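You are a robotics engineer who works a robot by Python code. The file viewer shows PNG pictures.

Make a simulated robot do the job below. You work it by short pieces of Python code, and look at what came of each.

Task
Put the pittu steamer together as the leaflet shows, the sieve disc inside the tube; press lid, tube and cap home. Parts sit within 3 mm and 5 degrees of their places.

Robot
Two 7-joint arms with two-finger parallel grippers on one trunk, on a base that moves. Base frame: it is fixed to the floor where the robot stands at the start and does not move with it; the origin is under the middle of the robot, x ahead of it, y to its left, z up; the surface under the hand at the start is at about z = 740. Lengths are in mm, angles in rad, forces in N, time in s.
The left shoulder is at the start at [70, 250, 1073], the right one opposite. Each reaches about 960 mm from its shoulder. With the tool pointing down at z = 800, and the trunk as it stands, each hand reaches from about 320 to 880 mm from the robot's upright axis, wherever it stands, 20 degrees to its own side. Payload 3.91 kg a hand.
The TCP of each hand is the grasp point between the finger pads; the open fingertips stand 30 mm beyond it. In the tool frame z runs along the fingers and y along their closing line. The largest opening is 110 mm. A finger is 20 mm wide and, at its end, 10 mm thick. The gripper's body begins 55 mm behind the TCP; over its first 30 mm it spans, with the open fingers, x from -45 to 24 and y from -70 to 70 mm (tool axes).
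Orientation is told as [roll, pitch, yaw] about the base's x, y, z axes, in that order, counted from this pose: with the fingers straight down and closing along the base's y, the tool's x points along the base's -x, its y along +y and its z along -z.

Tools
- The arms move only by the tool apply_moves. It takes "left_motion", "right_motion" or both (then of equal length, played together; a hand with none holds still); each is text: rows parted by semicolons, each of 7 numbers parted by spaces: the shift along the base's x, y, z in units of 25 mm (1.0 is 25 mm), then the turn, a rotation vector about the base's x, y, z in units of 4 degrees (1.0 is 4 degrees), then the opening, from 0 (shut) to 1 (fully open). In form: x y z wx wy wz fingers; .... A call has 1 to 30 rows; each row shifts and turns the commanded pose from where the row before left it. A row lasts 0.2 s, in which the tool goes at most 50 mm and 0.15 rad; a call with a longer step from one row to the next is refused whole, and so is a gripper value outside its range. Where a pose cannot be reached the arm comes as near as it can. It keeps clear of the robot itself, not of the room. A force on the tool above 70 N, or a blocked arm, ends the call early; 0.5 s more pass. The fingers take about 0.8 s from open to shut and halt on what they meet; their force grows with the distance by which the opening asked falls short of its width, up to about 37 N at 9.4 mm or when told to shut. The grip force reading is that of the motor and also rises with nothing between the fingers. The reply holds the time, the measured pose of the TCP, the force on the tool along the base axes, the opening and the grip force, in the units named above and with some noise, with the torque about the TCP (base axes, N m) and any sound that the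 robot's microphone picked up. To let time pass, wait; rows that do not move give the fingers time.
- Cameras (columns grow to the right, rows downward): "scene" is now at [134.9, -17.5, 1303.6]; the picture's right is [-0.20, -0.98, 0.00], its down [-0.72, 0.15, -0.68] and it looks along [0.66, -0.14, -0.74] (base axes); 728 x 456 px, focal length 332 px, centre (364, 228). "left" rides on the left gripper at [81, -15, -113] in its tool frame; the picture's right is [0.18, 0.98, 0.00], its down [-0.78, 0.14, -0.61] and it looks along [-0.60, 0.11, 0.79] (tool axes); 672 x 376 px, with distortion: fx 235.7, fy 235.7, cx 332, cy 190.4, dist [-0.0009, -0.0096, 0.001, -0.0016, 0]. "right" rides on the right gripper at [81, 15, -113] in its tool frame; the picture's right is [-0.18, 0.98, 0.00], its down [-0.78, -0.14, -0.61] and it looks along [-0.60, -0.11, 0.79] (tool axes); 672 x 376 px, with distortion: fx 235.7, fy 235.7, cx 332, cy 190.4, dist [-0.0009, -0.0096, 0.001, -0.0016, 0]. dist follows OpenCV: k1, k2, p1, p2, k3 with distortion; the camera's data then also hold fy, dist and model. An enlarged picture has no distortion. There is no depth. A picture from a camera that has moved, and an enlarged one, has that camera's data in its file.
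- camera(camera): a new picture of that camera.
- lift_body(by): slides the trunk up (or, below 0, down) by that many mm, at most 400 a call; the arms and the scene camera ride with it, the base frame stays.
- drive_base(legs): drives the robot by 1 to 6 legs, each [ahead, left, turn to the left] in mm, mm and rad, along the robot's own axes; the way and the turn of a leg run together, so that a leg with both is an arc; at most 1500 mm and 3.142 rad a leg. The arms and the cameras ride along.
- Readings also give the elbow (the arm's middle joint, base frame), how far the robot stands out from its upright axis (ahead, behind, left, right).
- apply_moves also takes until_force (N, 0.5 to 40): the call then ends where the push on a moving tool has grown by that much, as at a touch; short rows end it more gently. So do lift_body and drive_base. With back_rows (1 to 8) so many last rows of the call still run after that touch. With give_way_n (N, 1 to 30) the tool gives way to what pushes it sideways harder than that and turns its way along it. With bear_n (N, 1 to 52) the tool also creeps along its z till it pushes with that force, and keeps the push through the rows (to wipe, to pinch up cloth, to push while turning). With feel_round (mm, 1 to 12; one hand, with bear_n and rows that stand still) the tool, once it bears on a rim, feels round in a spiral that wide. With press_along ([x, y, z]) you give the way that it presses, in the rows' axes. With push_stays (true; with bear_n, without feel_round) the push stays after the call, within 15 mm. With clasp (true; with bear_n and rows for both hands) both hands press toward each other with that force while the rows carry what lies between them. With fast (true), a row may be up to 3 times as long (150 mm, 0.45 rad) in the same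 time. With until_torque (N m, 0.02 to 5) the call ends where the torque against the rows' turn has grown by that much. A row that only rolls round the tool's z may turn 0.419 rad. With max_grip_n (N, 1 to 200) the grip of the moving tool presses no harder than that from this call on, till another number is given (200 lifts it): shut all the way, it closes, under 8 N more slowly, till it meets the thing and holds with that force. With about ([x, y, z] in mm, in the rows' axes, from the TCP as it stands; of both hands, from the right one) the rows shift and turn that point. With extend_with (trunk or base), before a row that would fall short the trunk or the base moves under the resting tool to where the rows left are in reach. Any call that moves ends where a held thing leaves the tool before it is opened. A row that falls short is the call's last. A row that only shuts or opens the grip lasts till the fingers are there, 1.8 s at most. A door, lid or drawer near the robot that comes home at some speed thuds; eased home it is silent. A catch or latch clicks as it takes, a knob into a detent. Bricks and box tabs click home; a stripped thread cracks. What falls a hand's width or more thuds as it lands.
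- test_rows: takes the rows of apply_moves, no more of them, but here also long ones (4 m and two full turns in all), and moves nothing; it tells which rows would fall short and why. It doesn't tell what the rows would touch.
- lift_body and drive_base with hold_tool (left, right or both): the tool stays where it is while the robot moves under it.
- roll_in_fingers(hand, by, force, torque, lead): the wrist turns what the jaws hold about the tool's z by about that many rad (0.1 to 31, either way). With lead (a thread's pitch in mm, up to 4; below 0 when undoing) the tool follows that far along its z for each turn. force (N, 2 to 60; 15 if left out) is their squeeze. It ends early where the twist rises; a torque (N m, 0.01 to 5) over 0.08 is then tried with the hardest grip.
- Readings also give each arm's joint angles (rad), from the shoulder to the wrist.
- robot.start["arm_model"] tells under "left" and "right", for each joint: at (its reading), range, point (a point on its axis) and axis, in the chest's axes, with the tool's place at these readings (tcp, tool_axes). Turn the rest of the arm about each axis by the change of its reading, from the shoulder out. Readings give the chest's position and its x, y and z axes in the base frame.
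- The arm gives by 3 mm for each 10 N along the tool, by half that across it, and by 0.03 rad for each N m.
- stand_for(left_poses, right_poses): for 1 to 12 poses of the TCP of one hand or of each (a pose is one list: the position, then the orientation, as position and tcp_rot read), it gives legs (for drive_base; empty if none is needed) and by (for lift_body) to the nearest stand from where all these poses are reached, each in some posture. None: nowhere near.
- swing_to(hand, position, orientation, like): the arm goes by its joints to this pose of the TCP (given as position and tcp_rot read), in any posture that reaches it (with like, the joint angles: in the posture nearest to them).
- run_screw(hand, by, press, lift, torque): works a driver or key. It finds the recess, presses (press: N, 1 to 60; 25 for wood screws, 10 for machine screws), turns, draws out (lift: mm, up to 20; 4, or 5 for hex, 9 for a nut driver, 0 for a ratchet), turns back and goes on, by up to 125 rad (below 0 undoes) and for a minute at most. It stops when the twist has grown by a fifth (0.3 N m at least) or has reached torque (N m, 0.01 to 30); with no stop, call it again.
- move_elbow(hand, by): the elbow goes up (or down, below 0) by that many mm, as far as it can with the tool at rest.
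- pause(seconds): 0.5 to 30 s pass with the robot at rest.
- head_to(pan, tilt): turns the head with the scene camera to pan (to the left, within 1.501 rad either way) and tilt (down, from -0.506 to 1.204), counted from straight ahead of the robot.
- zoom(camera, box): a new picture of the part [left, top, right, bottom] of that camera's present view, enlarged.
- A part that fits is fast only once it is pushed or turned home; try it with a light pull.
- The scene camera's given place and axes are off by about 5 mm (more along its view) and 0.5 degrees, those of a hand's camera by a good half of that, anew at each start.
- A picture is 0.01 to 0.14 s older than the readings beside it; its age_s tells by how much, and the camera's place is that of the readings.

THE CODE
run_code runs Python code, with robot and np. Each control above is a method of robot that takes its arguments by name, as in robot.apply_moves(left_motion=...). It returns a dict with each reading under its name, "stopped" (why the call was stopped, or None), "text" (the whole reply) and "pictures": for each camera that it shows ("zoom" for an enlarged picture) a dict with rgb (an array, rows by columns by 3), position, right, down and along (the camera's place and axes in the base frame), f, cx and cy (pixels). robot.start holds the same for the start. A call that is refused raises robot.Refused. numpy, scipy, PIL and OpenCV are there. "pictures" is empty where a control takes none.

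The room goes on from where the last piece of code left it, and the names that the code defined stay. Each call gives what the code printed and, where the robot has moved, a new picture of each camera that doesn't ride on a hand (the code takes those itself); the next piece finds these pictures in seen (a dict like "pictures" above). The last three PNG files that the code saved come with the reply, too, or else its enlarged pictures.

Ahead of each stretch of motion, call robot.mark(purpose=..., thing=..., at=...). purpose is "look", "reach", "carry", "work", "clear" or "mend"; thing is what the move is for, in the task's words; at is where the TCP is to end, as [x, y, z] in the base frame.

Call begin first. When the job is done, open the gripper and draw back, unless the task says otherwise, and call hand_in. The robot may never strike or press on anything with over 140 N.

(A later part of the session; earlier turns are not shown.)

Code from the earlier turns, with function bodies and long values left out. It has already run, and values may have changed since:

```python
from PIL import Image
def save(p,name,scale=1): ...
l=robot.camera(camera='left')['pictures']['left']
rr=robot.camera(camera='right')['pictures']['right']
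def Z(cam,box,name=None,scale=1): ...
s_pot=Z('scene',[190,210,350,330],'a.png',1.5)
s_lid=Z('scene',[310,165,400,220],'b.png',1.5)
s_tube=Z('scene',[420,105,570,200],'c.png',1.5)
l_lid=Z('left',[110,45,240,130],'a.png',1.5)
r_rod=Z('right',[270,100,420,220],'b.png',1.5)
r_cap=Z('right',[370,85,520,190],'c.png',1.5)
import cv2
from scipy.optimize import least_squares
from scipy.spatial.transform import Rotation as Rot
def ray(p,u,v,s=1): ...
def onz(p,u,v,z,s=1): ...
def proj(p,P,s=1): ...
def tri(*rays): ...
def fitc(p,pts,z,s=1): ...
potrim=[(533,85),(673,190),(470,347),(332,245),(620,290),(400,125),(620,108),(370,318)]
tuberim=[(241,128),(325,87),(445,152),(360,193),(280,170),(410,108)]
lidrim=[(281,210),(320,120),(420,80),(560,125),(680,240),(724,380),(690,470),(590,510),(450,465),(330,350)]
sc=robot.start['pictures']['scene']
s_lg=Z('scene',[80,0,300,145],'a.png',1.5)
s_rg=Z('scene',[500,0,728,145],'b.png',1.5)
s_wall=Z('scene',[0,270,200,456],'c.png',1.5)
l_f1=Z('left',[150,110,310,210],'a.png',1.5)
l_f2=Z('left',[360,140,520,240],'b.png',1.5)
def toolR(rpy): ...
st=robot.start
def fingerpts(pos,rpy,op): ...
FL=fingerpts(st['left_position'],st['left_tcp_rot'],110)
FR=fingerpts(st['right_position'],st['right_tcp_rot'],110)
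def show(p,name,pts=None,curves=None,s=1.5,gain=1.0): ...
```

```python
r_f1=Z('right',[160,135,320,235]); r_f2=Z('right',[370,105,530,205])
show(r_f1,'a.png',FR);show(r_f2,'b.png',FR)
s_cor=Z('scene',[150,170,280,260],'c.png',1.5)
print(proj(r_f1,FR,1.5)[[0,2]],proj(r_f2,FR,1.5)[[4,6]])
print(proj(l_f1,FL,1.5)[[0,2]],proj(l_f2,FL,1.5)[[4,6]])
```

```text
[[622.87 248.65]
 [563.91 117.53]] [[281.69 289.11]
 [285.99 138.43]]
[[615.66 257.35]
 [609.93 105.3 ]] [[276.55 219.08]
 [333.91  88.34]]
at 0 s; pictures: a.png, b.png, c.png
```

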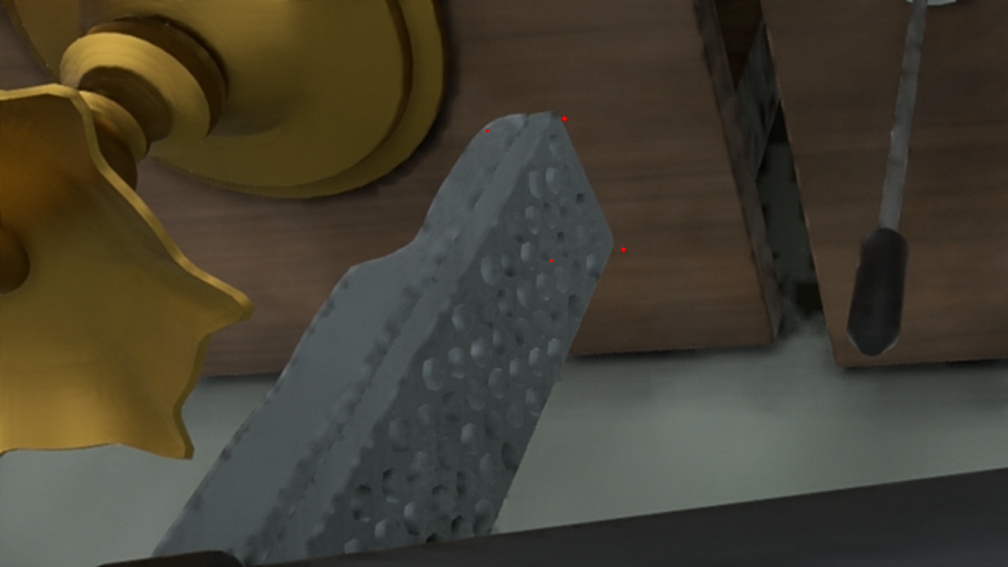

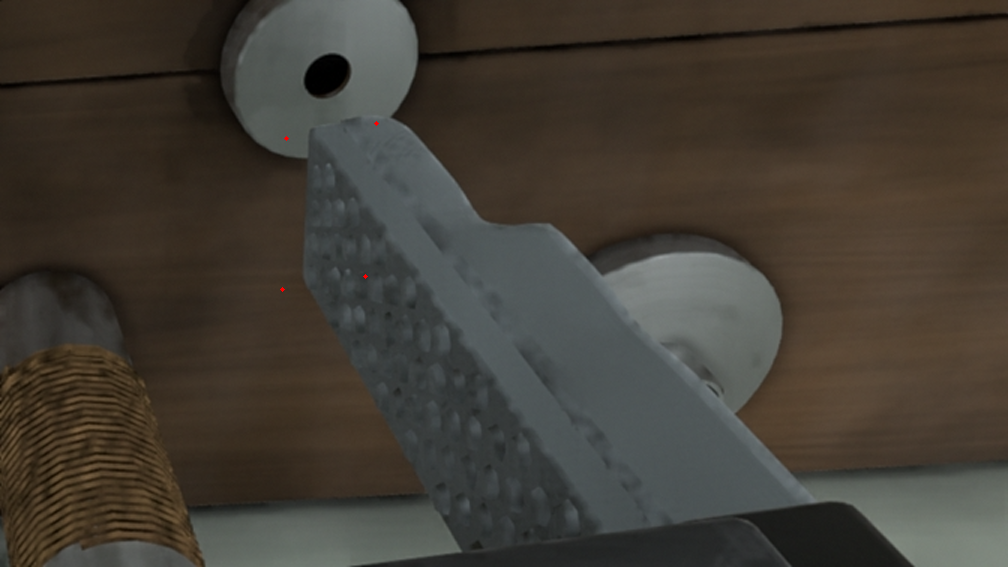

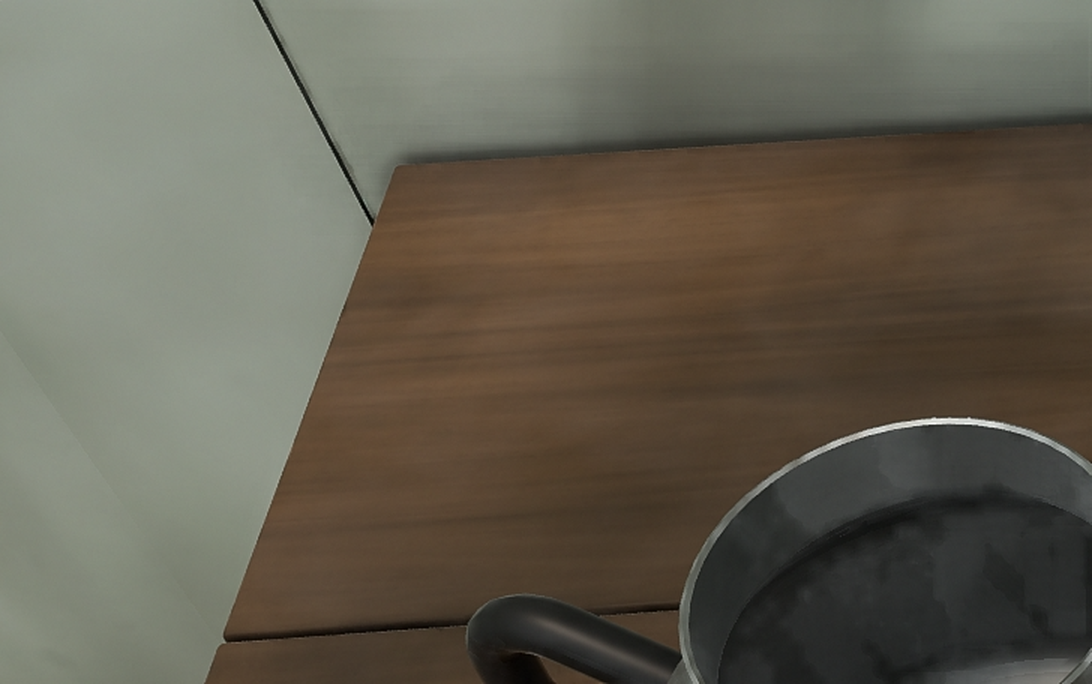

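```python
CAL={'scene':np.zeros(6),'left':np.zeros(6),'right':np.zeros(6)}
def cor(p,cam,c=None):
    c=CAL[cam] if c is None else c
    M=np.array([p['right'],p['down'],p['along']]).T
    U,_,Vt=np.linalg.svd(M); M=U@Vt
    q=dict(p); q['position']=np.array(p['position'])+M@c[:3]
    M2=M@Rot.from_rotvec(np.radians(c[3:])).as_matrix()
    q['right'],q['down'],q['along']=M2.T
    return q
known=[('scene',s_lg,(431,609),FL[4]),('scene',s_lg,(421,640),FL[6]),('scene',s_lg,(768,604),FL[2]),
('scene',s_rg,(560,571),FR[0]),('scene',s_rg,(607,606),FR[2]),('scene',s_rg,(248,649),FR[6]),
('left',l_f1,(612,254),FL[0]),('left',l_f1,(607,104),FL[2]),('left',l_f2,(277,215),FL[4]),('left',l_f2,(333,87),FL[6]),
('right',r_f1,(616,240),FR[0]),('right',r_f1,(559,110),FR[2]),('right',r_f2,(303,276),FR[4]),('right',r_f2,(309,128),FR[6])]
shared={'spig':[('scene',s_lid,(474,272)),('left',l_lid,(439,349))],
'rodtop':[('scene',s_tube,(941,250)),('right',r_rod,(315,452))],
'corner':[('scene',s_cor,(396,166)),('left',l_f2,(139,198))],
'crack':[('scene',s_cor,(222,642)),('left',l,(633,118))],
'corner2':[('scene',s_tube,(598,490)),('right',r_rod,(285,471))],
'leaf':[('scene',sc,(960,270)),('right',rr,(328,107))]}
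def bundle(known,shared,flat=('corner','crack','corner2')):
    names=list(shared); cams=list(CAL)
    x0=np.concatenate([CAL[c] for c in cams]+[tri(*[ray(cor(p,c),*uv,1.5) for c,p,uv in shared[n]])[0] for n in names]+[[740]])
    def res(x):
        C={c:x[6*i:6*i+6] for i,c in enumerate(cams)}; out=[]
        for c in cams: out+=list(C[c]/(np.array([4,4,7,.5,.5,.5]) if c=='scene' else np.array([2,2,4,.28,.28,.28])))
        def e(c,p,uv,P,smm):
            q=cor(p,c,C[c]); d=np.dot(P-q['position'],q['along']); sg=np.hypot(1.5,smm*q['f']*1.5/d)
            return list((proj(q,P,1.5)[0]-uv)/sg)
        for c,p,uv,P in known: out+=e(c,p,uv,P,0.6 if c=='scene' else 0.25)
        for i,n in enumerate(names):
            P=x[18+3*i:21+3*i]
            for c,p,uv in shared[n]: out+=e(c,p,uv,P,0.5)
            if n in flat: out.append((P[2]-x[-1])/1.0)
        out.append((x[-1]-740)/5)
        return np.array(out)
    r=least_squares(res,x0); x=r.x
    sd=np.sqrt(np.diag(np.linalg.inv(r.jac.T@r.jac)))
    for i,c in enumerate(cams): CAL[c]=x[6*i:6*i+6]; print(c,CAL[c],sd[6*i:6*i+6])
    for i,n in enumerate(names): print(n,x[18+3*i:21+3*i],sd[18+3*i:21+3*i])
    print('table',x[-1],sd[-1]); print(r.fun)
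bundle(known,shared)
S=lambda p:cor(p,'scene'); L=lambda p:cor(p,'left'); Rr=lambda p:cor(p,'right')
for z in (850,860,870): print('pot',z,fitc(S(s_pot),potrim,z,1.5))
print('pot foot',fitc(S(s_pot),[(545,640),(440,617),(650,620),(740,560),(380,572),(790,490)],742,1.5))
for z in (940,950,960): print('tube',z,fitc(S(s_tube),tuberim,z,1.5))
for z in (750,755,760): print('lid',z,fitc(L(l_lid),lidrim,z,1.5),fitc(S(s_lid),[(221,410),(250,330),(330,260),(600,243),(690,300),(735,380),(250,490),(295,530)],z,1.5))
z=740;print(z,'disc',onz(Rr(r_rod),362,114,z+2,1.5),'cap',onz(Rr(r_cap),363,180,z+18,1.5), 'tube foot', onz(Rr(r_rod),621,300,z,1.5))
print('wall',onz(S(s_wall),0,277,0,1.5),onz(S(s_wall),525,231,0,1.5), onz(L(l),620,155,0,1.5),onz(L(l),930,265,0,1.5))
```

```text
scene [-0.01  6.48  3.05 -0.5  -0.24 -0.25] [1.88 1.59 0.64 0.18 0.15 0.07]
left [ 0.03 -0.6   0.2  -0.31  0.05  0.03] [0.57 0.64 0.45 0.21 0.17 0.12]
right [-1.39  0.96  4.7   0.17  0.17 -0.05] [0.61 0.59 0.44 0.2  0.18 0.14]
spig [719.75 -98.94 785.64] [1.63 0.75 1.86]
rodtop [ 558.92 -431.83  972.37] [1.33 1.03 1.31]
corner [830.47 276.03 738.71] [2.75 1.77 2.64]
crack [632.99 296.36 738.47] [1.88 1.75 2.49]
corner2 [ 749.51 -517.71  738.11] [2.83 2.08 2.62]
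leaf [ 405.41 -457.44 1003.67] [0.89 1.65 2.28]
table 738.4493807373946 2.499546590228706
[-0.    1.62  0.44 -1.   -0.47 -0.51  0.01 -0.3   0.05 -1.11  0.19  0.1  -0.7   0.48  1.17  0.62  0.62 -0.17  0.62 -0.74 -0.19 -0.23 -1.5   0.13 -1.2  -0.1
 -0.34  0.47  2.03  0.38  0.44  0.32 -0.02 -0.55 -0.58  0.49  0.08 -0.6   0.99  1.25 -0.45 -1.07 -0.43  1.63 -0.26 -1.51 -0.24  0.33 -0.32  0.26  0.1   0.14
  0.1   0.15  0.23  0.42  0.15  0.37  0.26  0.34 -0.    0.96  0.21  0.02  0.24 -0.61  0.31 -0.56 -0.34 -0.37 -0.17 -0.22 -0.12 -0.31]
pot 850 (array([520.73,  84.42,  50.78]), np.float64(0.9496930751174588))
pot 860 (array([512.03,  82.16,  49.64]), np.float64(0.9284455502470905))
pot 870 (array([503.34,  79.89,  48.51]), np.float64(0.9071980235600492))
pot foot (array([509.12,  81.55,  76.86]), np.float64(0.5476355360974026))
tube 940 (array([ 685.36, -340.17,   27.74]), np.float64(0.9528326495768837))
tube 950 (array([ 669.86, -331.11,   26.96]), np.float64(0.9261401515336232))
tube 960 (array([ 654.37, -322.06,   26.19]), np.float64(0.8994476530603279))
lid 750 (array([ 721.5 , -100.79,   51.27]), np.float64(0.5547977847044905)) (array([724.06, -99.56,  51.63]), np.float64(0.7076714028083728))
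lid 755 (array([719.59, -97.91,  50.64]), np.float64(0.5479344207493853)) (array([718.65, -98.81,  51.15]), np.float64(0.7012023458937549))
lid 760 (array([717.68, -95.04,  50.  ]), np.float64(0.5410710571503614)) (array([713.24, -98.05,  50.68]), np.float64(0.6947332900390322))
740 disc [ 559.84 -432.44  742.  ] cap [ 576.49 -230.59  758.  ] tube foot [ 673.32 -330.6   740.  ]
wall [ 948.6  1302.88    0.  ] [892.33 756.32   0.  ] [862.21 587.89   0.  ] [1037.25 2022.21    0.  ]
at 0 s; pictures: none, as the robot has not moved
```

```python
from scipy.ndimage import map_coordinates, gaussian_filter
def circ(c,r,n=90,a0=0,a1=360,R=np.eye(3)):
    a=np.radians(np.linspace(a0,a1,n)); return np.array(c)+(np.stack([r*np.cos(a),r*np.sin(a),0*a],1)@R.T)
def fitmulti(obs,x0,fix={}):
    # obs: list of (cam dict, pts, scale); level circle x,y,z,r
    def res(x):
        out=[]
        for p,pts,s in obs:
            for u,v in pts:
                P=onz(p,u,v,x[2],s); out.append(np.hypot(*(P[:2]-x[:2]))-x[3])
        for k,v in fix.items(): out.append((x[k]-v)*100)
        return np.array(out)
    r=least_squares(res,x0,loss='soft_l1',f_scale=0.3); return r.x,round(float(np.median(np.abs(r.fun))),2)
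c=np.array([719.5,-98.7,0])
cv=[circ(c+[0,0,754.3],51.1),circ(c+[0,0,785.8],14.2),circ(c+[0,0,762],15.7),circ(c+[0,0,739],51.1)]
show(L(l_lid),'a.png',curves=cv,gain=1.5);show(S(s_lid),'b.png',curves=cv,gain=1.5)
show(S(s_pot),'c.png',curves=[circ([510,81.7,862.3],49.3),circ([510,81.7,838],49.3),circ([510,81.7,741],77)],gain=1.3)
def rows_txt(rows): return '; '.join(' '.join('%.4f'%v for v in r) for r in rows)
def testpath(hand,start,wps):
    rows=[];p=np.array(start,float)
    for w in wps:
        rows.append([*((np.array(w[:3])-p)/25),0,0,(w[3] if len(w)>3 else 0)/4,0.5]);p=np.array(w[:3],float)
    return robot.test_rows(**{hand+'_motion':rows_txt(rows)})['text']
print(testpath('left',st['left_position'],[(715,-90,900,-6),(719.5,-98.7,794),(719.5,-98.7,930),(510,82,930),(510,82,900)]))
```

```text
every row is in reach
at 0 s; pictures: scene, a.png, b.png, c.png
```

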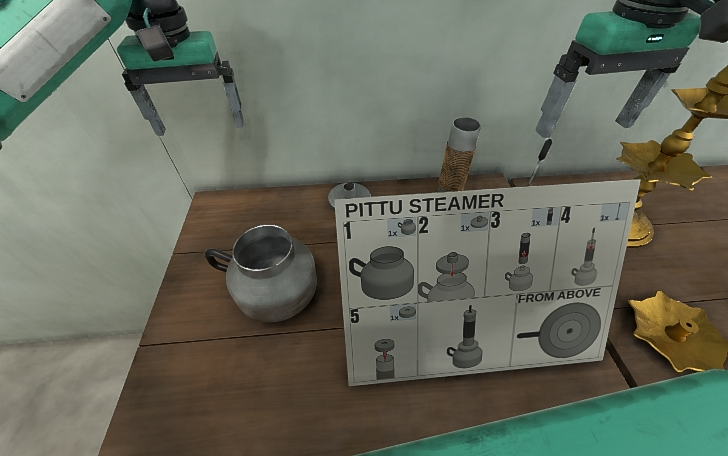

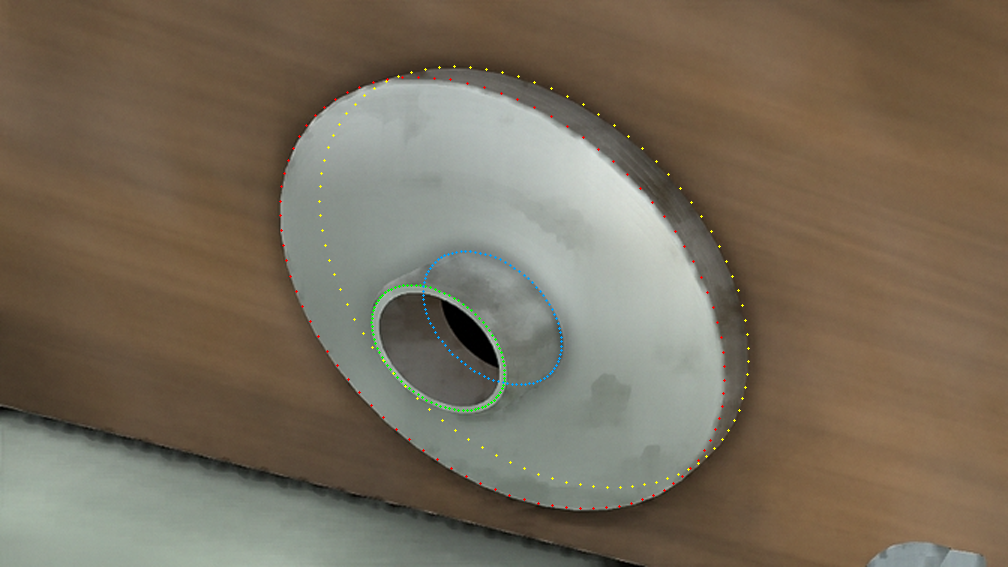

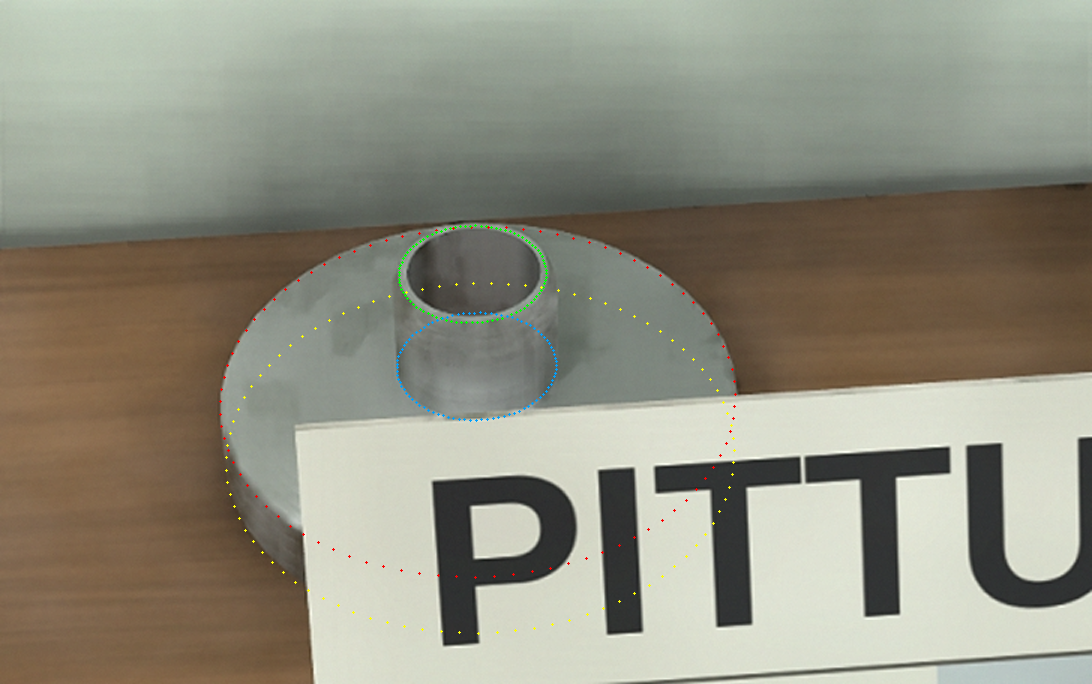

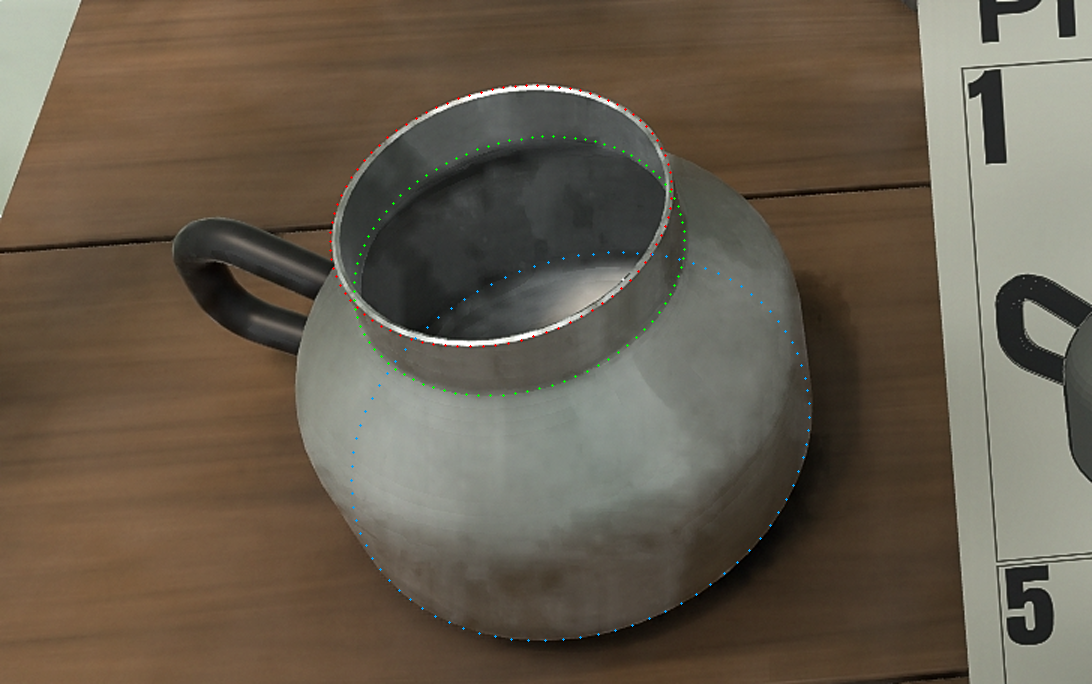

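```python
from scipy.interpolate import CubicSpline, PchipInterpolator
last=dict(robot.start)
OPEN={'left':110.,'right':110.}
def upd(r,pr=True):
    last.update({k:v for k,v in r.items() if k!='pictures'})
    if pr: print(r['text'])
    return r
def chaikin(P,n=4):
    P=np.array(P,float)
    for _ in range(n):
        if len(P)<3: break
        Q=[P[0]]
        for i in range(len(P)-1):
            a,b=P[i],P[i+1]
            if i>0: Q.append(.75*a+.25*b)
            if i<len(P)-2: Q.append(.25*a+.75*b)
        Q.append(P[-1]);P=np.array(Q)
    return P
def plan(hand,wps,rpy=None,op=None,step=36,n=None,rot_end=0.9,op_span=(0,0.8),rot_start=0.0):
    p0=np.array(last[hand+'_position'],float)
    P=chaikin([p0]+[np.array(w,float) for w in wps])
    s=np.r_[0,np.cumsum(np.linalg.norm(np.diff(P,axis=0),axis=1))]
    rv=np.zeros(3) if rpy is None else (Rot.from_euler('xyz',rpy)*Rot.from_euler('xyz',last[hand+'_tcp_rot']).inv()).as_rotvec()
    if n is None: n=int(max(2,np.ceil(s[-1]/step)+1,np.ceil(np.linalg.norm(rv)/(rot_end-rot_start)/0.13)+2))
    w=np.ones(n)
    if n>=3: w[0]=w[-1]=0.45
    if n>=6: w[1]=w[-2]=0.85
    t=np.r_[0,np.cumsum(w)]/w.sum()
    Q=np.stack([np.interp(t*s[-1],s,P[:,k]) for k in range(3)],1)
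    tr=np.clip((t-rot_start)/(rot_end-rot_start),0,1)
    o0=OPEN[hand]; o1=o0 if op is None else op
    to=np.clip((t-op_span[0])/(op_span[1]-op_span[0]),0,1)
    return [[*((Q[i+1]-Q[i])/25),*(np.degrees(rv)*(tr[i+1]-tr[i])/4),(o0+(o1-o0)*to[i+1])/110] for i in range(n)]
def go(hand,wps,rpy=None,op=None,kw={},**k):
    rows=plan(hand,wps,rpy,op,**k)
    r=robot.apply_moves(**{hand+'_motion':rows_txt(rows)},**kw)
    if op is not None: OPEN[hand]=op
    return upd(r)
print(onz(S(s_lid),296,425,1004,1.5))
YAW=np.radians(-6)
robot.mark(purpose='reach',thing='lid',at=[719.5,-98.7,795])
r=go('left',[(715,-90,935),(719.5,-98.7,845)],rpy=[0,0,YAW],op=60)
l2=robot.camera(camera='left')['pictures']['left']; save(l2,'a.png',1.5)
l_lid2=Z('left',[210,40,450,210]); show(L(l_lid2),'b.png',curves=cv,gain=1.3)
```

```text
[ 448.34  -41.32 1004.  ]
time_s: 3.5
left_position: [718.2, -96.5, 843.6]
left_tcp_rot: [0.003, -0.001, -0.105]
left_wrist_force: [-0.7, -0.1, 0.0]
left_wrist_torque: [-0.08, -0.04, -0.02]
left_opening: 59.9
left_gripper_force: 0.0
left_joint angles: [1.489, -0.131, -1.508, 0.75, 1.459, -1.559, 0.775]
left_elbow: [463.2, 177.0, 1038.8]
right_position: [459.9, -380.7, 1089.7]
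right_tcp_rot: [0.002, 0.001, 0.001]
right_wrist_force: [-0.3, 0.3, 0.9]
right_wrist_torque: [-0.02, -0.02, -0.01]
right_opening: 110.3
right_gripper_force: 0.1
right_joint angles: [1.808, 1.208, -1.264, 1.979, -1.262, 2.012, -2.286]
right_elbow: [224.8, -615.2, 1112.1]
left joints allow a turn about the tool's z of: [3.665, -2.269]
trunk travel left (down, up): [-508.0, 432.0]
robot x, y, heading: [2.2, -2.6, -0.0]
stands out: [772.0, 290.0, 315.0, 697.0]
chest position: [3.5, -1.1, 1073.0]
chest axes: [[1.0, 0.0, -0.0036], [0.0, 1.0, 0.0016], [0.0036, -0.0016, 1.0]]
head pan, tilt: [-0.204, 0.824]
at 3 s; pictures: scene, a.png, b.png
```

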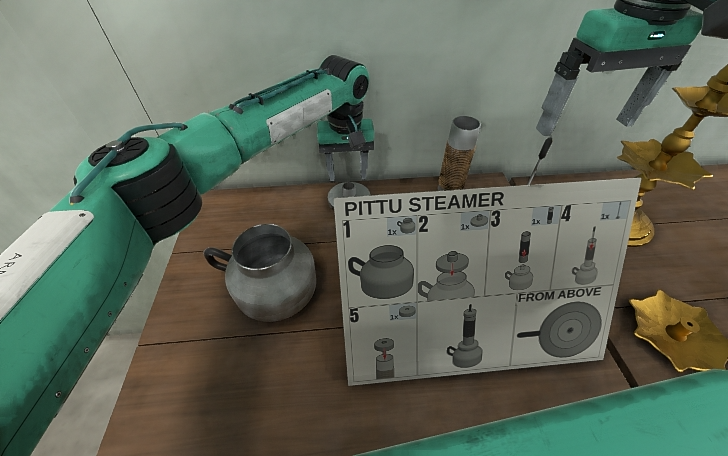

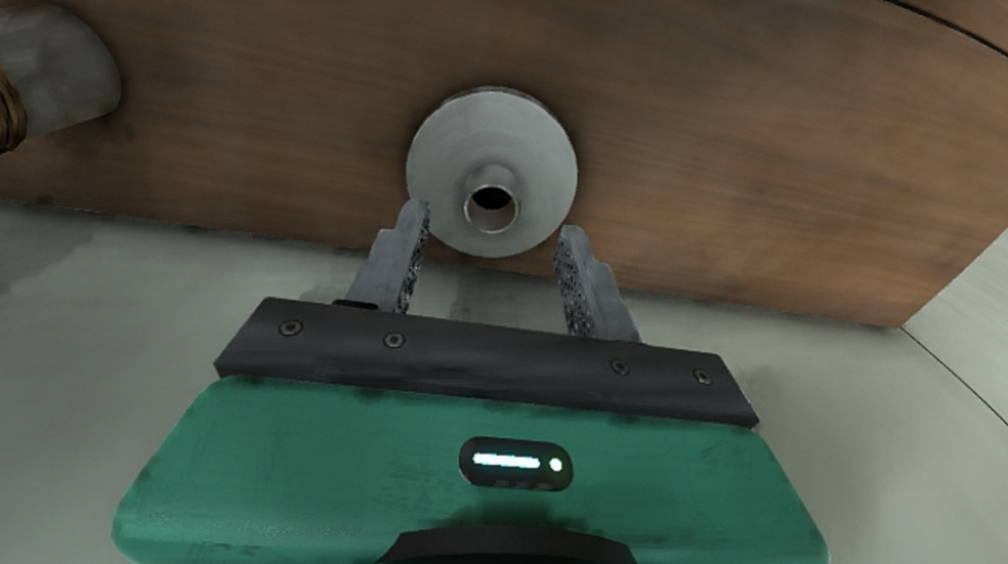

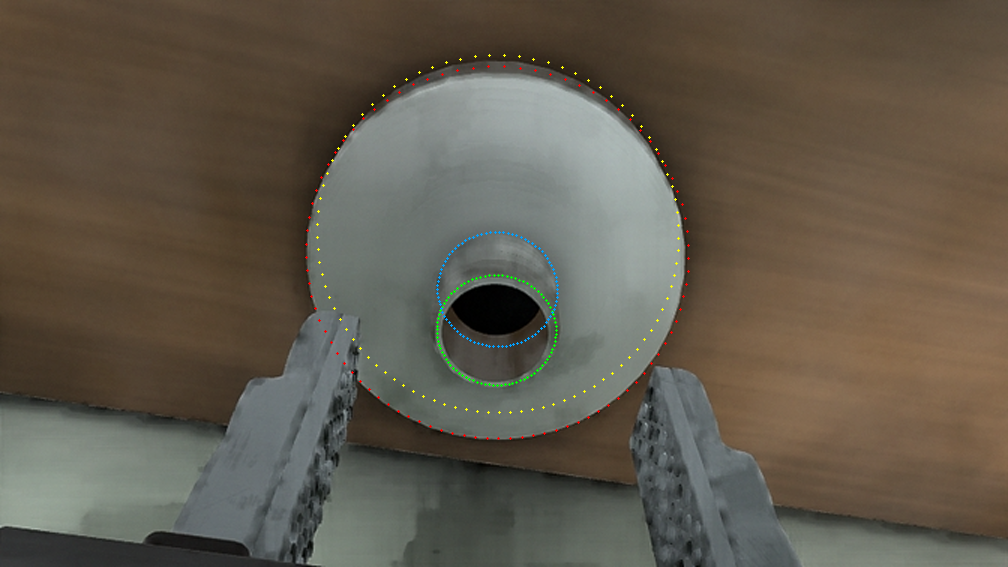

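```python
def edges(p,P,cen,sign=0,w=6,sm=0.8,ch=None):
    # sub-pixel edge points near projected curve P; sign +1: brighter outward, -1: darker outward
    g=p['rgb'].astype(float); g=g.mean(2) if ch is None else g@np.array(ch,float)
    g=gaussian_filter(g,sm); uv=proj(p,P); c=proj(p,cen)[0]
    t=np.gradient(uv,axis=0); n=np.stack([t[:,1],-t[:,0]],1); n/=np.linalg.norm(n,axis=1)[:,None]
    n*=np.sign(((uv-c)*n).sum(1))[:,None]
    k=np.arange(-w,w+.01,0.2); out=[]
    for a,b in zip(uv,n):
        q=a+k[:,None]*b
        if q.min()<1 or q[:,0].max()>g.shape[1]-2 or q[:,1].max()>g.shape[0]-2: continue
        d=np.gradient(map_coordinates(g,[q[:,1],q[:,0]],order=3))
        d=np.abs(d) if sign==0 else d*sign
        i=np.argmax(d)
        if 0<i<len(k)-1: out.append(q[i])
    return np.array(out)
rc=robot.camera(camera='left'); print(rc['text'], [k for k in rc]); print(rc['pictures']['left']['position'],l2['position'],l_lid2['position'])
l_lid2=Z('left',[260,45,400,180])
c=np.array([720.3,-98.9,753.5])
e1=edges(L(l_lid2),circ(c,50.6),c,-1,w=7,ch=[0,0,1]); e2=edges(L(l_lid),circ([719.5,-98.7,754.3],50.8),c,-1,w=4,ch=[0,0,1])
x,er=fitmulti([(L(l_lid2),e1,1),(L(l_lid),e2,1)],[*c,51]); print(x,er)
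show(L(l_lid2),'b.png',curves=[circ(x[:3],x[3]),circ([*x[:2],x[2]+31.3],14.1),circ([*x[:2],x[2]+7.5],15.7)],gain=1.3,s=2)
```

```text
taken ['stopped', 'text', 'taken', 'pictures']
[ 636.5 -102.1  957.2] [ 636.5 -102.1  957.2] [ 636.5 -102.1  957.2]
[720.46 -99.32 753.44  51.07] 0.18
at 3 s; pictures: b.png
```

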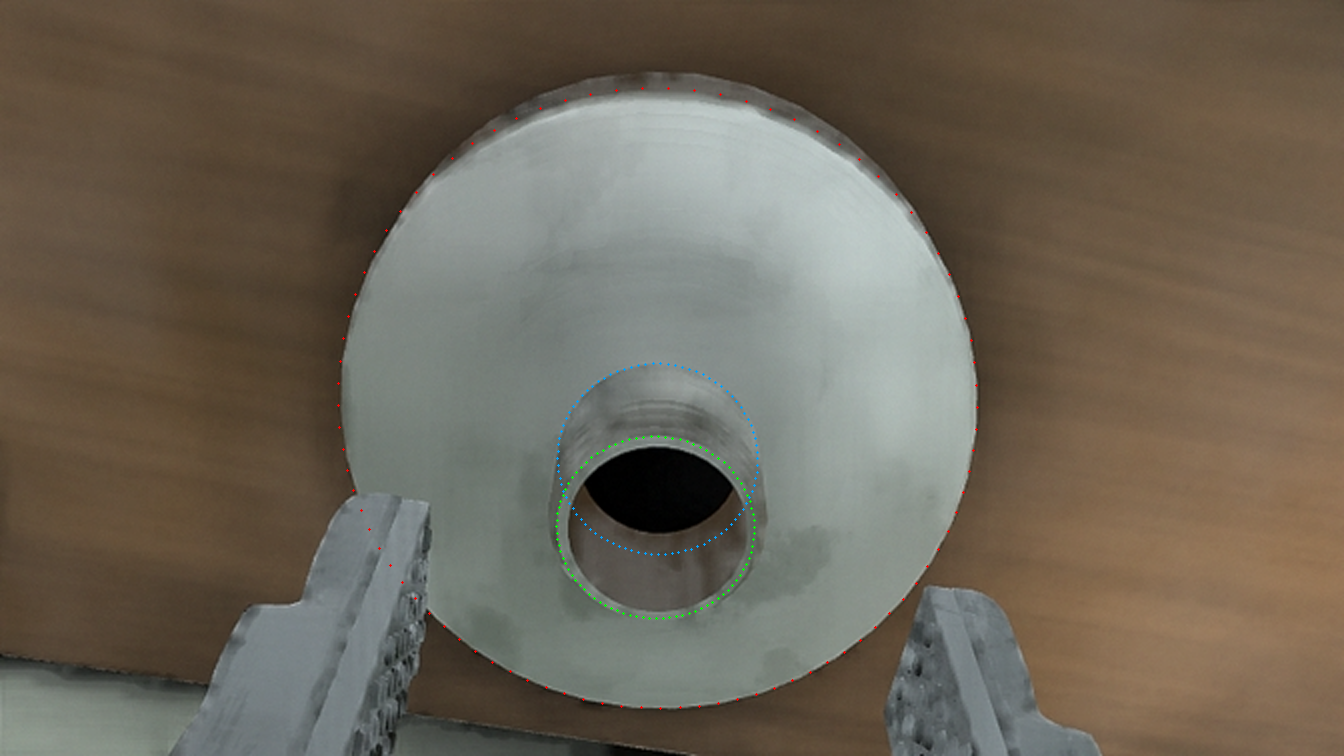

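```python
robot.mark(purpose='reach',thing='lid',at=[720.4,-99.2,793.5])
r=go('left',[(720.4,-99.2,820),(720.4,-99.2,793.5)],rpy=[0,0,YAW],op=46,n=4)
l_lid3=Z('left',[230,50,430,230])
c=np.array([720.4,-99.2,753.4])
e3=edges(L(l_lid3),circ(c,51),c,-1,w=7,ch=[0,0,1])
x,er=fitmulti([(L(l_lid2),e1,1),(L(l_lid),e2,1),(L(l_lid3),e3,1)],[*c,51]); print(x,er)
print(fitmulti([(L(l_lid3),e3,1)],[*c,51],fix={3:x[3]}))
show(L(l_lid3),'b.png',curves=[circ(x[:3],x[3]),circ([*x[:2],x[2]+31.3],14.1),circ([*x[:2],x[2]+7.5],15.7)],gain=1.3)
```

```text
time_s: 4.5
left_position: [720.7, -100.2, 815.1]
left_tcp_rot: [0.016, -0.005, -0.103]
left_wrist_force: [-5.6, 2.7, 42.9]
left_wrist_torque: [1.08, 0.1, 0.07]
left_opening: 46.1
left_gripper_force: 1.8
left_joint angles: [1.445, -0.183, -1.515, 0.646, 1.421, -1.525, 0.726]
left_elbow: [458.2, 157.7, 1023.1]
right_position: [457.2, -379.8, 1089.8]
right_tcp_rot: [0.002, -0.002, 0.001]
right_wrist_force: [0.4, -0.6, -0.2]
right_wrist_torque: [0.01, 0.02, -0.04]
right_opening: 110.3
right_gripper_force: 0.1
right_joint angles: [1.803, 1.206, -1.267, 1.976, -1.265, 2.009, -2.29]
right_elbow: [224.7, -615.4, 1113.3]
left joints allow a turn about the tool's z of: [3.665, -2.269]
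trunk travel left (down, up): [-508.0, 432.0]
robot x, y, heading: [2.1, -2.5, -0.0]
stands out: [775.0, 290.0, 318.0, 696.0]
chest position: [-1.8, -2.3, 1073.7]
chest axes: [[1.0, 0.0002, 0.0013], [-0.0002, 1.0, 0.0013], [-0.0013, -0.0013, 1.0]]
head pan, tilt: [-0.204, 0.824]
[720.42 -99.27 753.5   51.04] 0.35
(array([720.34, -98.9 , 752.97,  51.04]), 1.23)
at 5 s; pictures: scene, b.png
```

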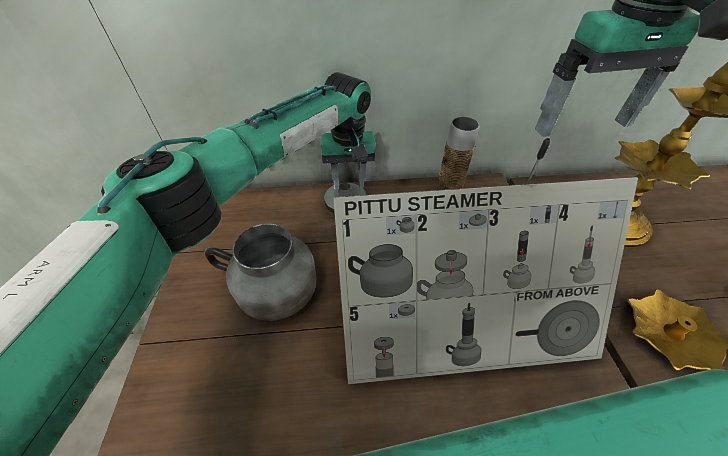

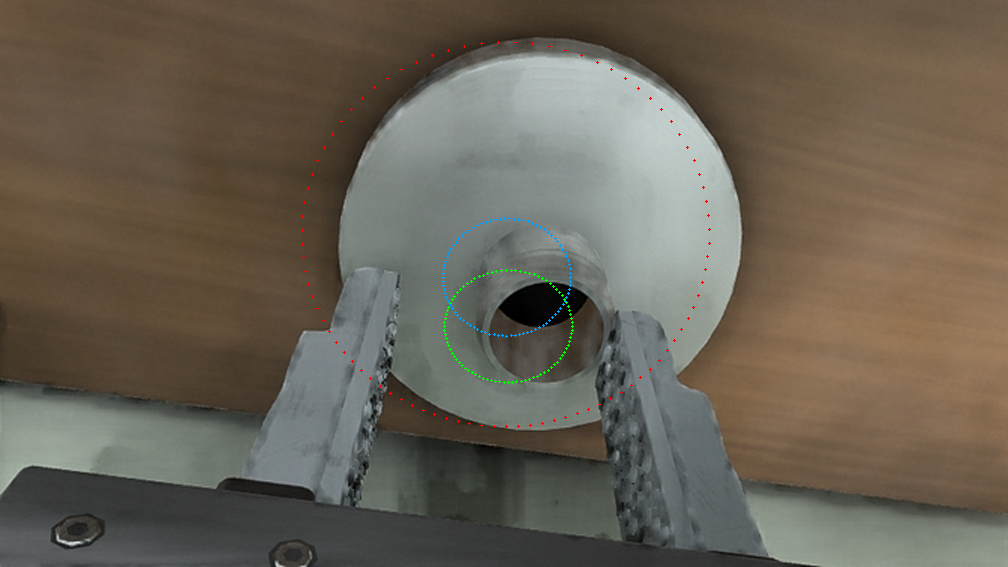

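```python
print(r['stopped'])
robot.mark(purpose='mend',thing='lid',at=[720.5,-99.5,824])
o=46/110
r=upd(robot.apply_moves(left_motion=rows_txt([[0,0,.35,0,0,0,o],[0,0,.35,0,0,0,o],[0,0,.3,0,0,0,o],[0,0,.2,0,0,0,o],[0,0,0.04,0,0,0,64/110]])))
OPEN['left']=64
l_lid3=Z('left',[230,50,430,230])
c=np.array([720.6,-90.5,753.4])
e3=edges(L(l_lid3),circ(c,51),c,-1,w=12,ch=[0,0,1])
x,er=fitmulti([(L(l_lid3),e3,1)],[*c,51],fix={2:753.4}); print(x,er)
show(L(l_lid3),'b.png',curves=[circ(x[:3],x[3]),circ([*x[:2],x[2]+31.3],14.1),circ([*x[:2],x[2]+7.5],15.7)],gain=1.3)
```

```text
None
time_s: 6.1
left_position: [721.8, -98.5, 827.1]
left_tcp_rot: [-0.004, 0.001, -0.105]
left_wrist_force: [-0.1, 0.7, -0.6]
left_wrist_torque: [-0.01, -0.02, -0.01]
left_opening: 63.7
left_gripper_force: 0.1
left_joint angles: [1.464, -0.157, -1.517, 0.696, 1.45, -1.531, 0.749]
left_elbow: [460.6, 166.6, 1031.4]
right_position: [461.1, -381.0, 1088.5]
right_tcp_rot: [0.002, 0.001, 0.001]
right_wrist_force: [0.0, 0.4, 0.3]
right_wrist_torque: [0.01, -0.02, 0.01]
right_opening: 110.3
right_gripper_force: 0.1
right_joint angles: [1.803, 1.21, -1.265, 1.983, -1.265, 2.007, -2.288]
right_elbow: [222.9, -616.7, 1115.5]
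left joints allow a turn about the tool's z of: [3.665, -2.269]
trunk travel left (down, up): [-508.0, 432.0]
robot x, y, heading: [2.2, -2.6, -0.0]
stands out: [777.0, 290.0, 316.0, 697.0]
chest position: [4.1, -1.9, 1076.3]
chest axes: [[1.0, 0.0, -0.0036], [0.0, 1.0, 0.0016], [0.0036, -0.0016, 1.0]]
head pan, tilt: [-0.204, 0.824]
[721.42 -91.59 753.4   51.11] 0.12
at 6 s; pictures: scene, b.png
```

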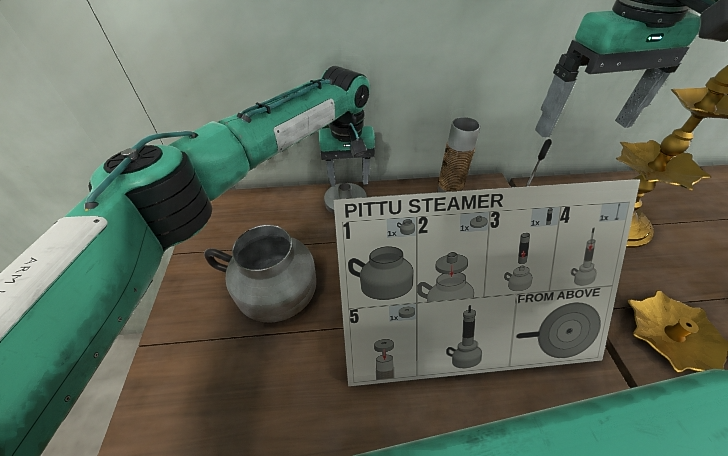

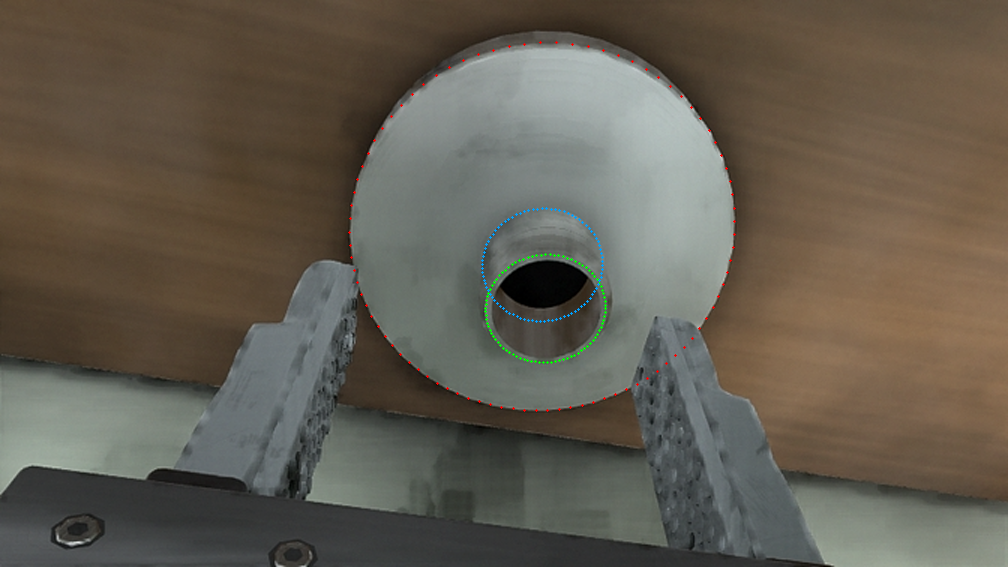

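```python
def upd(r,pr=True,hands=None):
    last.update({k:v for k,v in r.items() if k!='pictures'})
    if pr:
        skip=('trunk travel','robot x','stands out','chest axes','head pan','joints allow')+tuple(h+'_' for h in ('left','right') if hands and h not in hands)
        print('\n'.join(t for t in r['text'].split('\n') if not any(s in t[:22] for s in skip))); print('stopped:',r['stopped'])
    return r
def go(hand,wps,rpy=None,op=None,kw={},**k):
    rows=plan(hand,wps,rpy,op,**k)
    r=robot.apply_moves(**{hand+'_motion':rows_txt(rows)},**kw)
    if op is not None: OPEN[hand]=op
    return upd(r,hands=[hand])
robot.mark(purpose='reach',thing='lid',at=[721.4,-91.6,794])
r=go('left',[(721.4,-91.6,818),(721.4,-91.6,794)],rpy=[-0.001,0,YAW],n=6,kw=dict(until_force=5))
l_lid3=Z('left',[230,60,430,240])
c=np.array([721.4,-91.6,753.4])
e3=edges(L(l_lid3),circ(c,51),c,-1,w=10,ch=[0,0,1])
x,er=fitmulti([(L(l_lid3),e3,1)],[*c,51],fix={2:753.4}); print(x,er)
show(L(l_lid3),'b.png',curves=[circ(x[:3],x[3]),circ([*x[:2],x[2]+31.3],14.1),circ([*x[:2],x[2]+7.5],15.7)],gain=1.3)
```

```text
time_s: 8.0
left_position: [721.1, -92.3, 792.8]
left_tcp_rot: [-0.004, 0.001, -0.105]
left_wrist_force: [-0.7, -0.6, -0.1]
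left_wrist_torque: [0.04, -0.01, 0.01]
left_opening: 63.7
left_gripper_force: 0.0
left_joint angles: [1.415, -0.147, -1.525, 0.695, 1.421, -1.491, 0.738]
left_elbow: [459.1, 170.5, 1014.4]
chest position: [4.1, -1.9, 1076.3]
stopped: None
[722.16 -90.78 753.4   50.96] 0.11
at 8 s; pictures: scene, b.png
```

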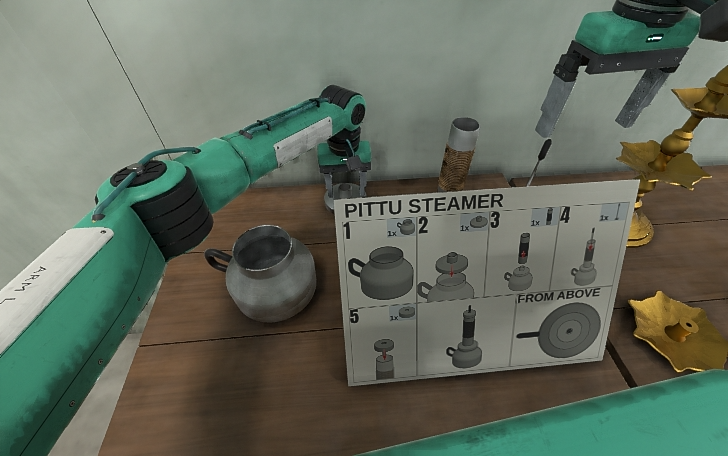

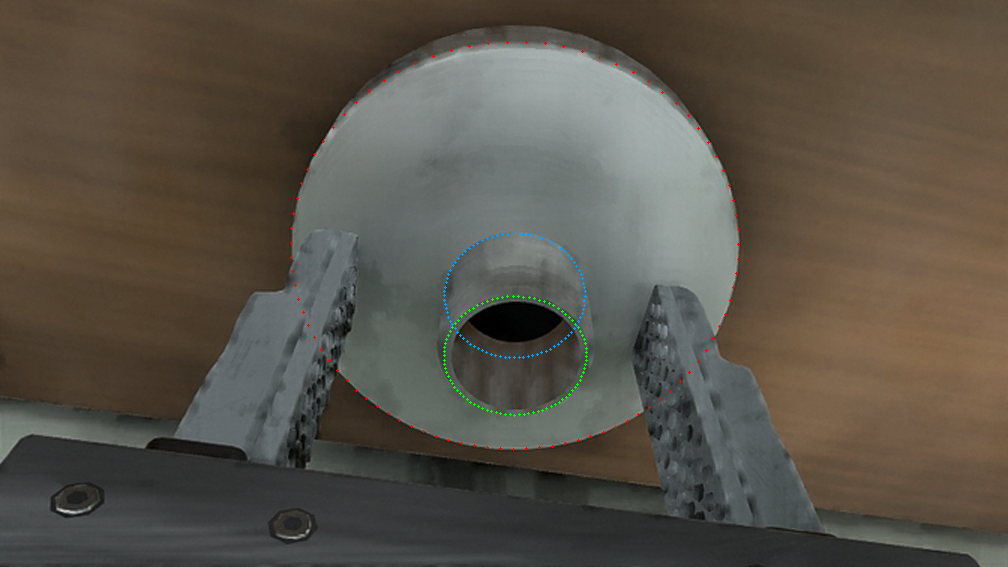

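```python
r=upd(robot.apply_moves(left_motion=rows_txt([[.03,.04,0,0,0,0,.45],[0,0,0,0,0,0,.32],[0,0,0,0,0,0,0]])),hands=['left']); OPEN['left']=0
if 26<last['left_opening']<35:
    robot.mark(purpose='carry',thing='lid',at=[510,82,915])
    r=go('left',[(718,-88,900),(640,-20,965),(530,66,962),(510,82,945)],rpy=[-0.002,0,YAW],step=30)
    l_lid4=Z('left',[200,0,470,240]); s_pot2=Z('scene',[180,170,360,330])
    potc=[circ([510,81.7,862.3],49.3),circ([510,81.7,838],49.3),circ([510,81.7,741],77)]
    show(L(l_lid4),'a.png',curves=potc,gain=1.3); show(S(s_pot2),'b.png',curves=potc,gain=1.3)
```

```text
time_s: 8.7
left_position: [722.0, -91.4, 790.9]
left_tcp_rot: [-0.001, 0.003, -0.106]
left_wrist_force: [0.1, -0.1, -0.1]
left_mean force: [0.06, 0.31, 0.14]
left_wrist_torque: [0.01, -0.03, 0.02]
left_opening: 30.4
left_gripper_force: 37.0
left_joint angles: [1.415, -0.148, -1.525, 0.686, 1.422, -1.494, 0.733]
left_elbow: [459.2, 171.1, 1010.8]
chest position: [4.1, -1.9, 1076.3]
stopped: None
time_s: 12.1
left_position: [510.2, 80.6, 945.9]
left_tcp_rot: [0.0, -0.001, -0.102]
left_wrist_force: [0.2, -0.3, -0.8]
left_wrist_torque: [0.0, 0.0, 0.0]
left_opening: 30.5
left_gripper_force: 37.3
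left_joint angles: [1.553, 0.538, -1.381, 1.929, 1.62, -1.745, 1.29]
left_elbow: [424.7, 439.6, 1070.0]
chest position: [4.2, -2.0, 1074.8]
stopped: None
at 12 s; pictures: scene, a.png, b.png
```

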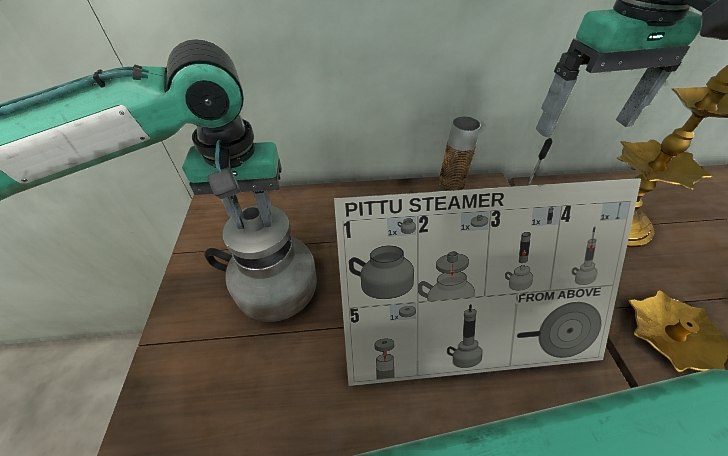

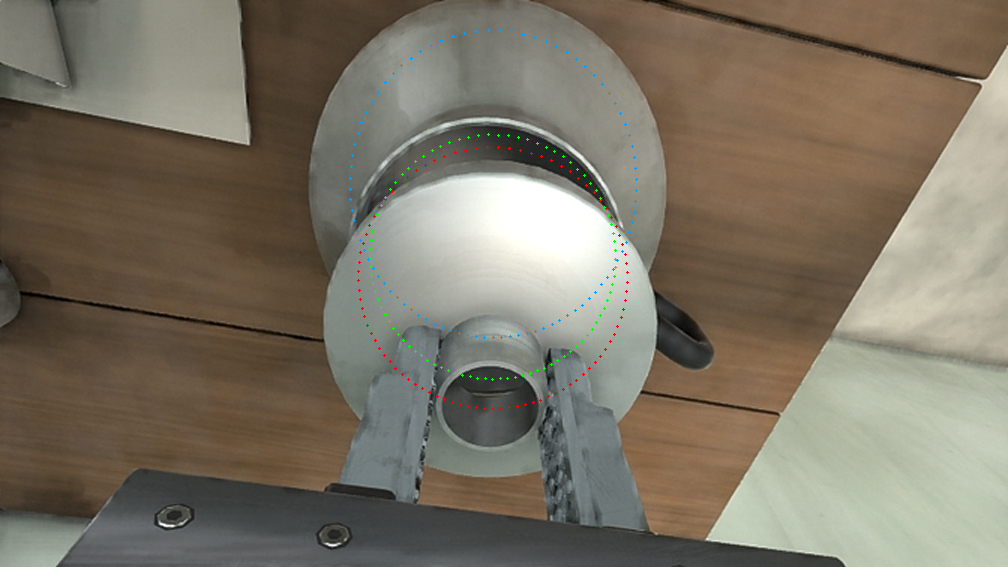

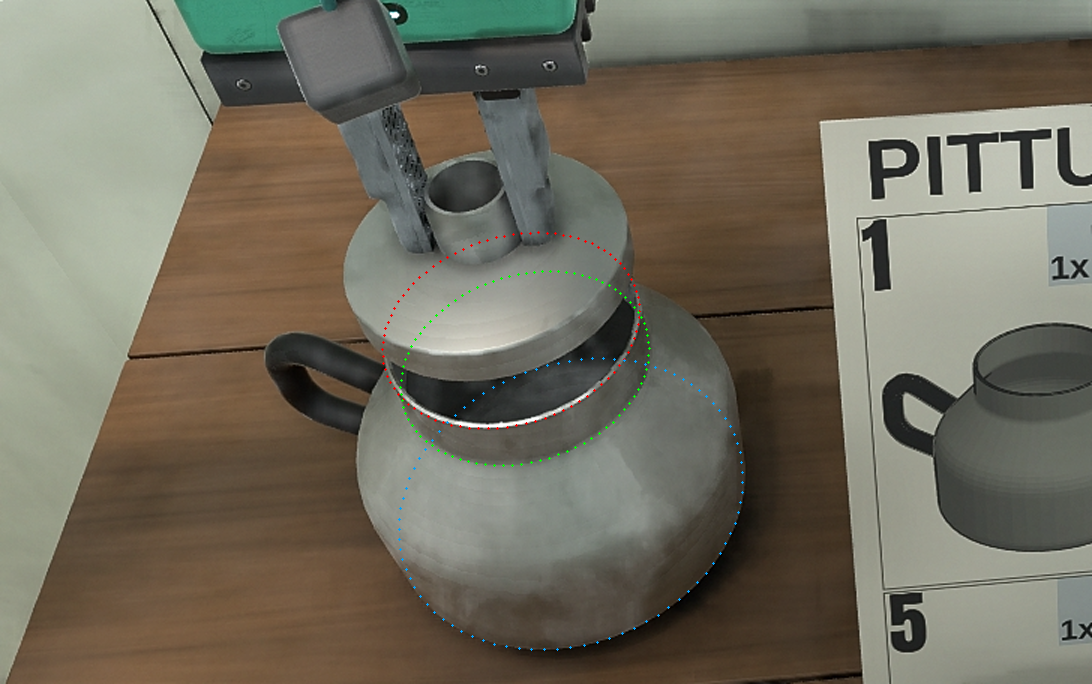

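```python
l_lid4=Z('left',[250,35,420,215]); s_pot2=Z('scene',[205,195,315,285])
c=np.array([499.3,78.8,875])
ea=edges(L(l_lid4),circ(c,48,60,110,245),c,-1,w=5); eb=edges(S(s_pot2),circ(c,48,60,110,275),c,-1,w=5); ec=edges(S(s_pot),circ(c,48,90),c,-1,w=3)
xp,er=fitmulti([(L(l_lid4),ea,1),(S(s_pot2),eb,1),(S(s_pot),ec,1)],[*c,48]); print('pot',xp,er)
c=np.array([510.3,80.6,908.4])
ed=edges(L(l_lid4),circ(c,51),c,-1,w=5,ch=[0,0,1]); ee=edges(S(s_pot2),circ(c,51),c,-1,w=7,ch=[0,0,1])
xl,er=fitmulti([(L(l_lid4),ed,1),(S(s_pot2),ee,1)],[*c,51]); print('lid',xl,er)
print(fitmulti([(L(l_lid4),ed,1)],[*c,51],fix={3:51}))
cv=[circ(xp[:3],xp[3]),circ(xl[:3],xl[3]),circ(xl[:3]-[0,0,15],xl[3]),circ(xl[:3]+[0,0,31.3],14.1)]
show(L(l_lid4),'a.png',curves=cv,s=2); show(S(s_pot2),'b.png',curves=cv,s=2)
```

```text
pot [499.17  78.51 874.86  47.78] 0.12
lid [510.5   80.51 907.67  51.24] 0.27
(array([510.44,  80.46, 906.67,  51.  ]), 0.45)
at 12 s; pictures: a.png, b.png
```

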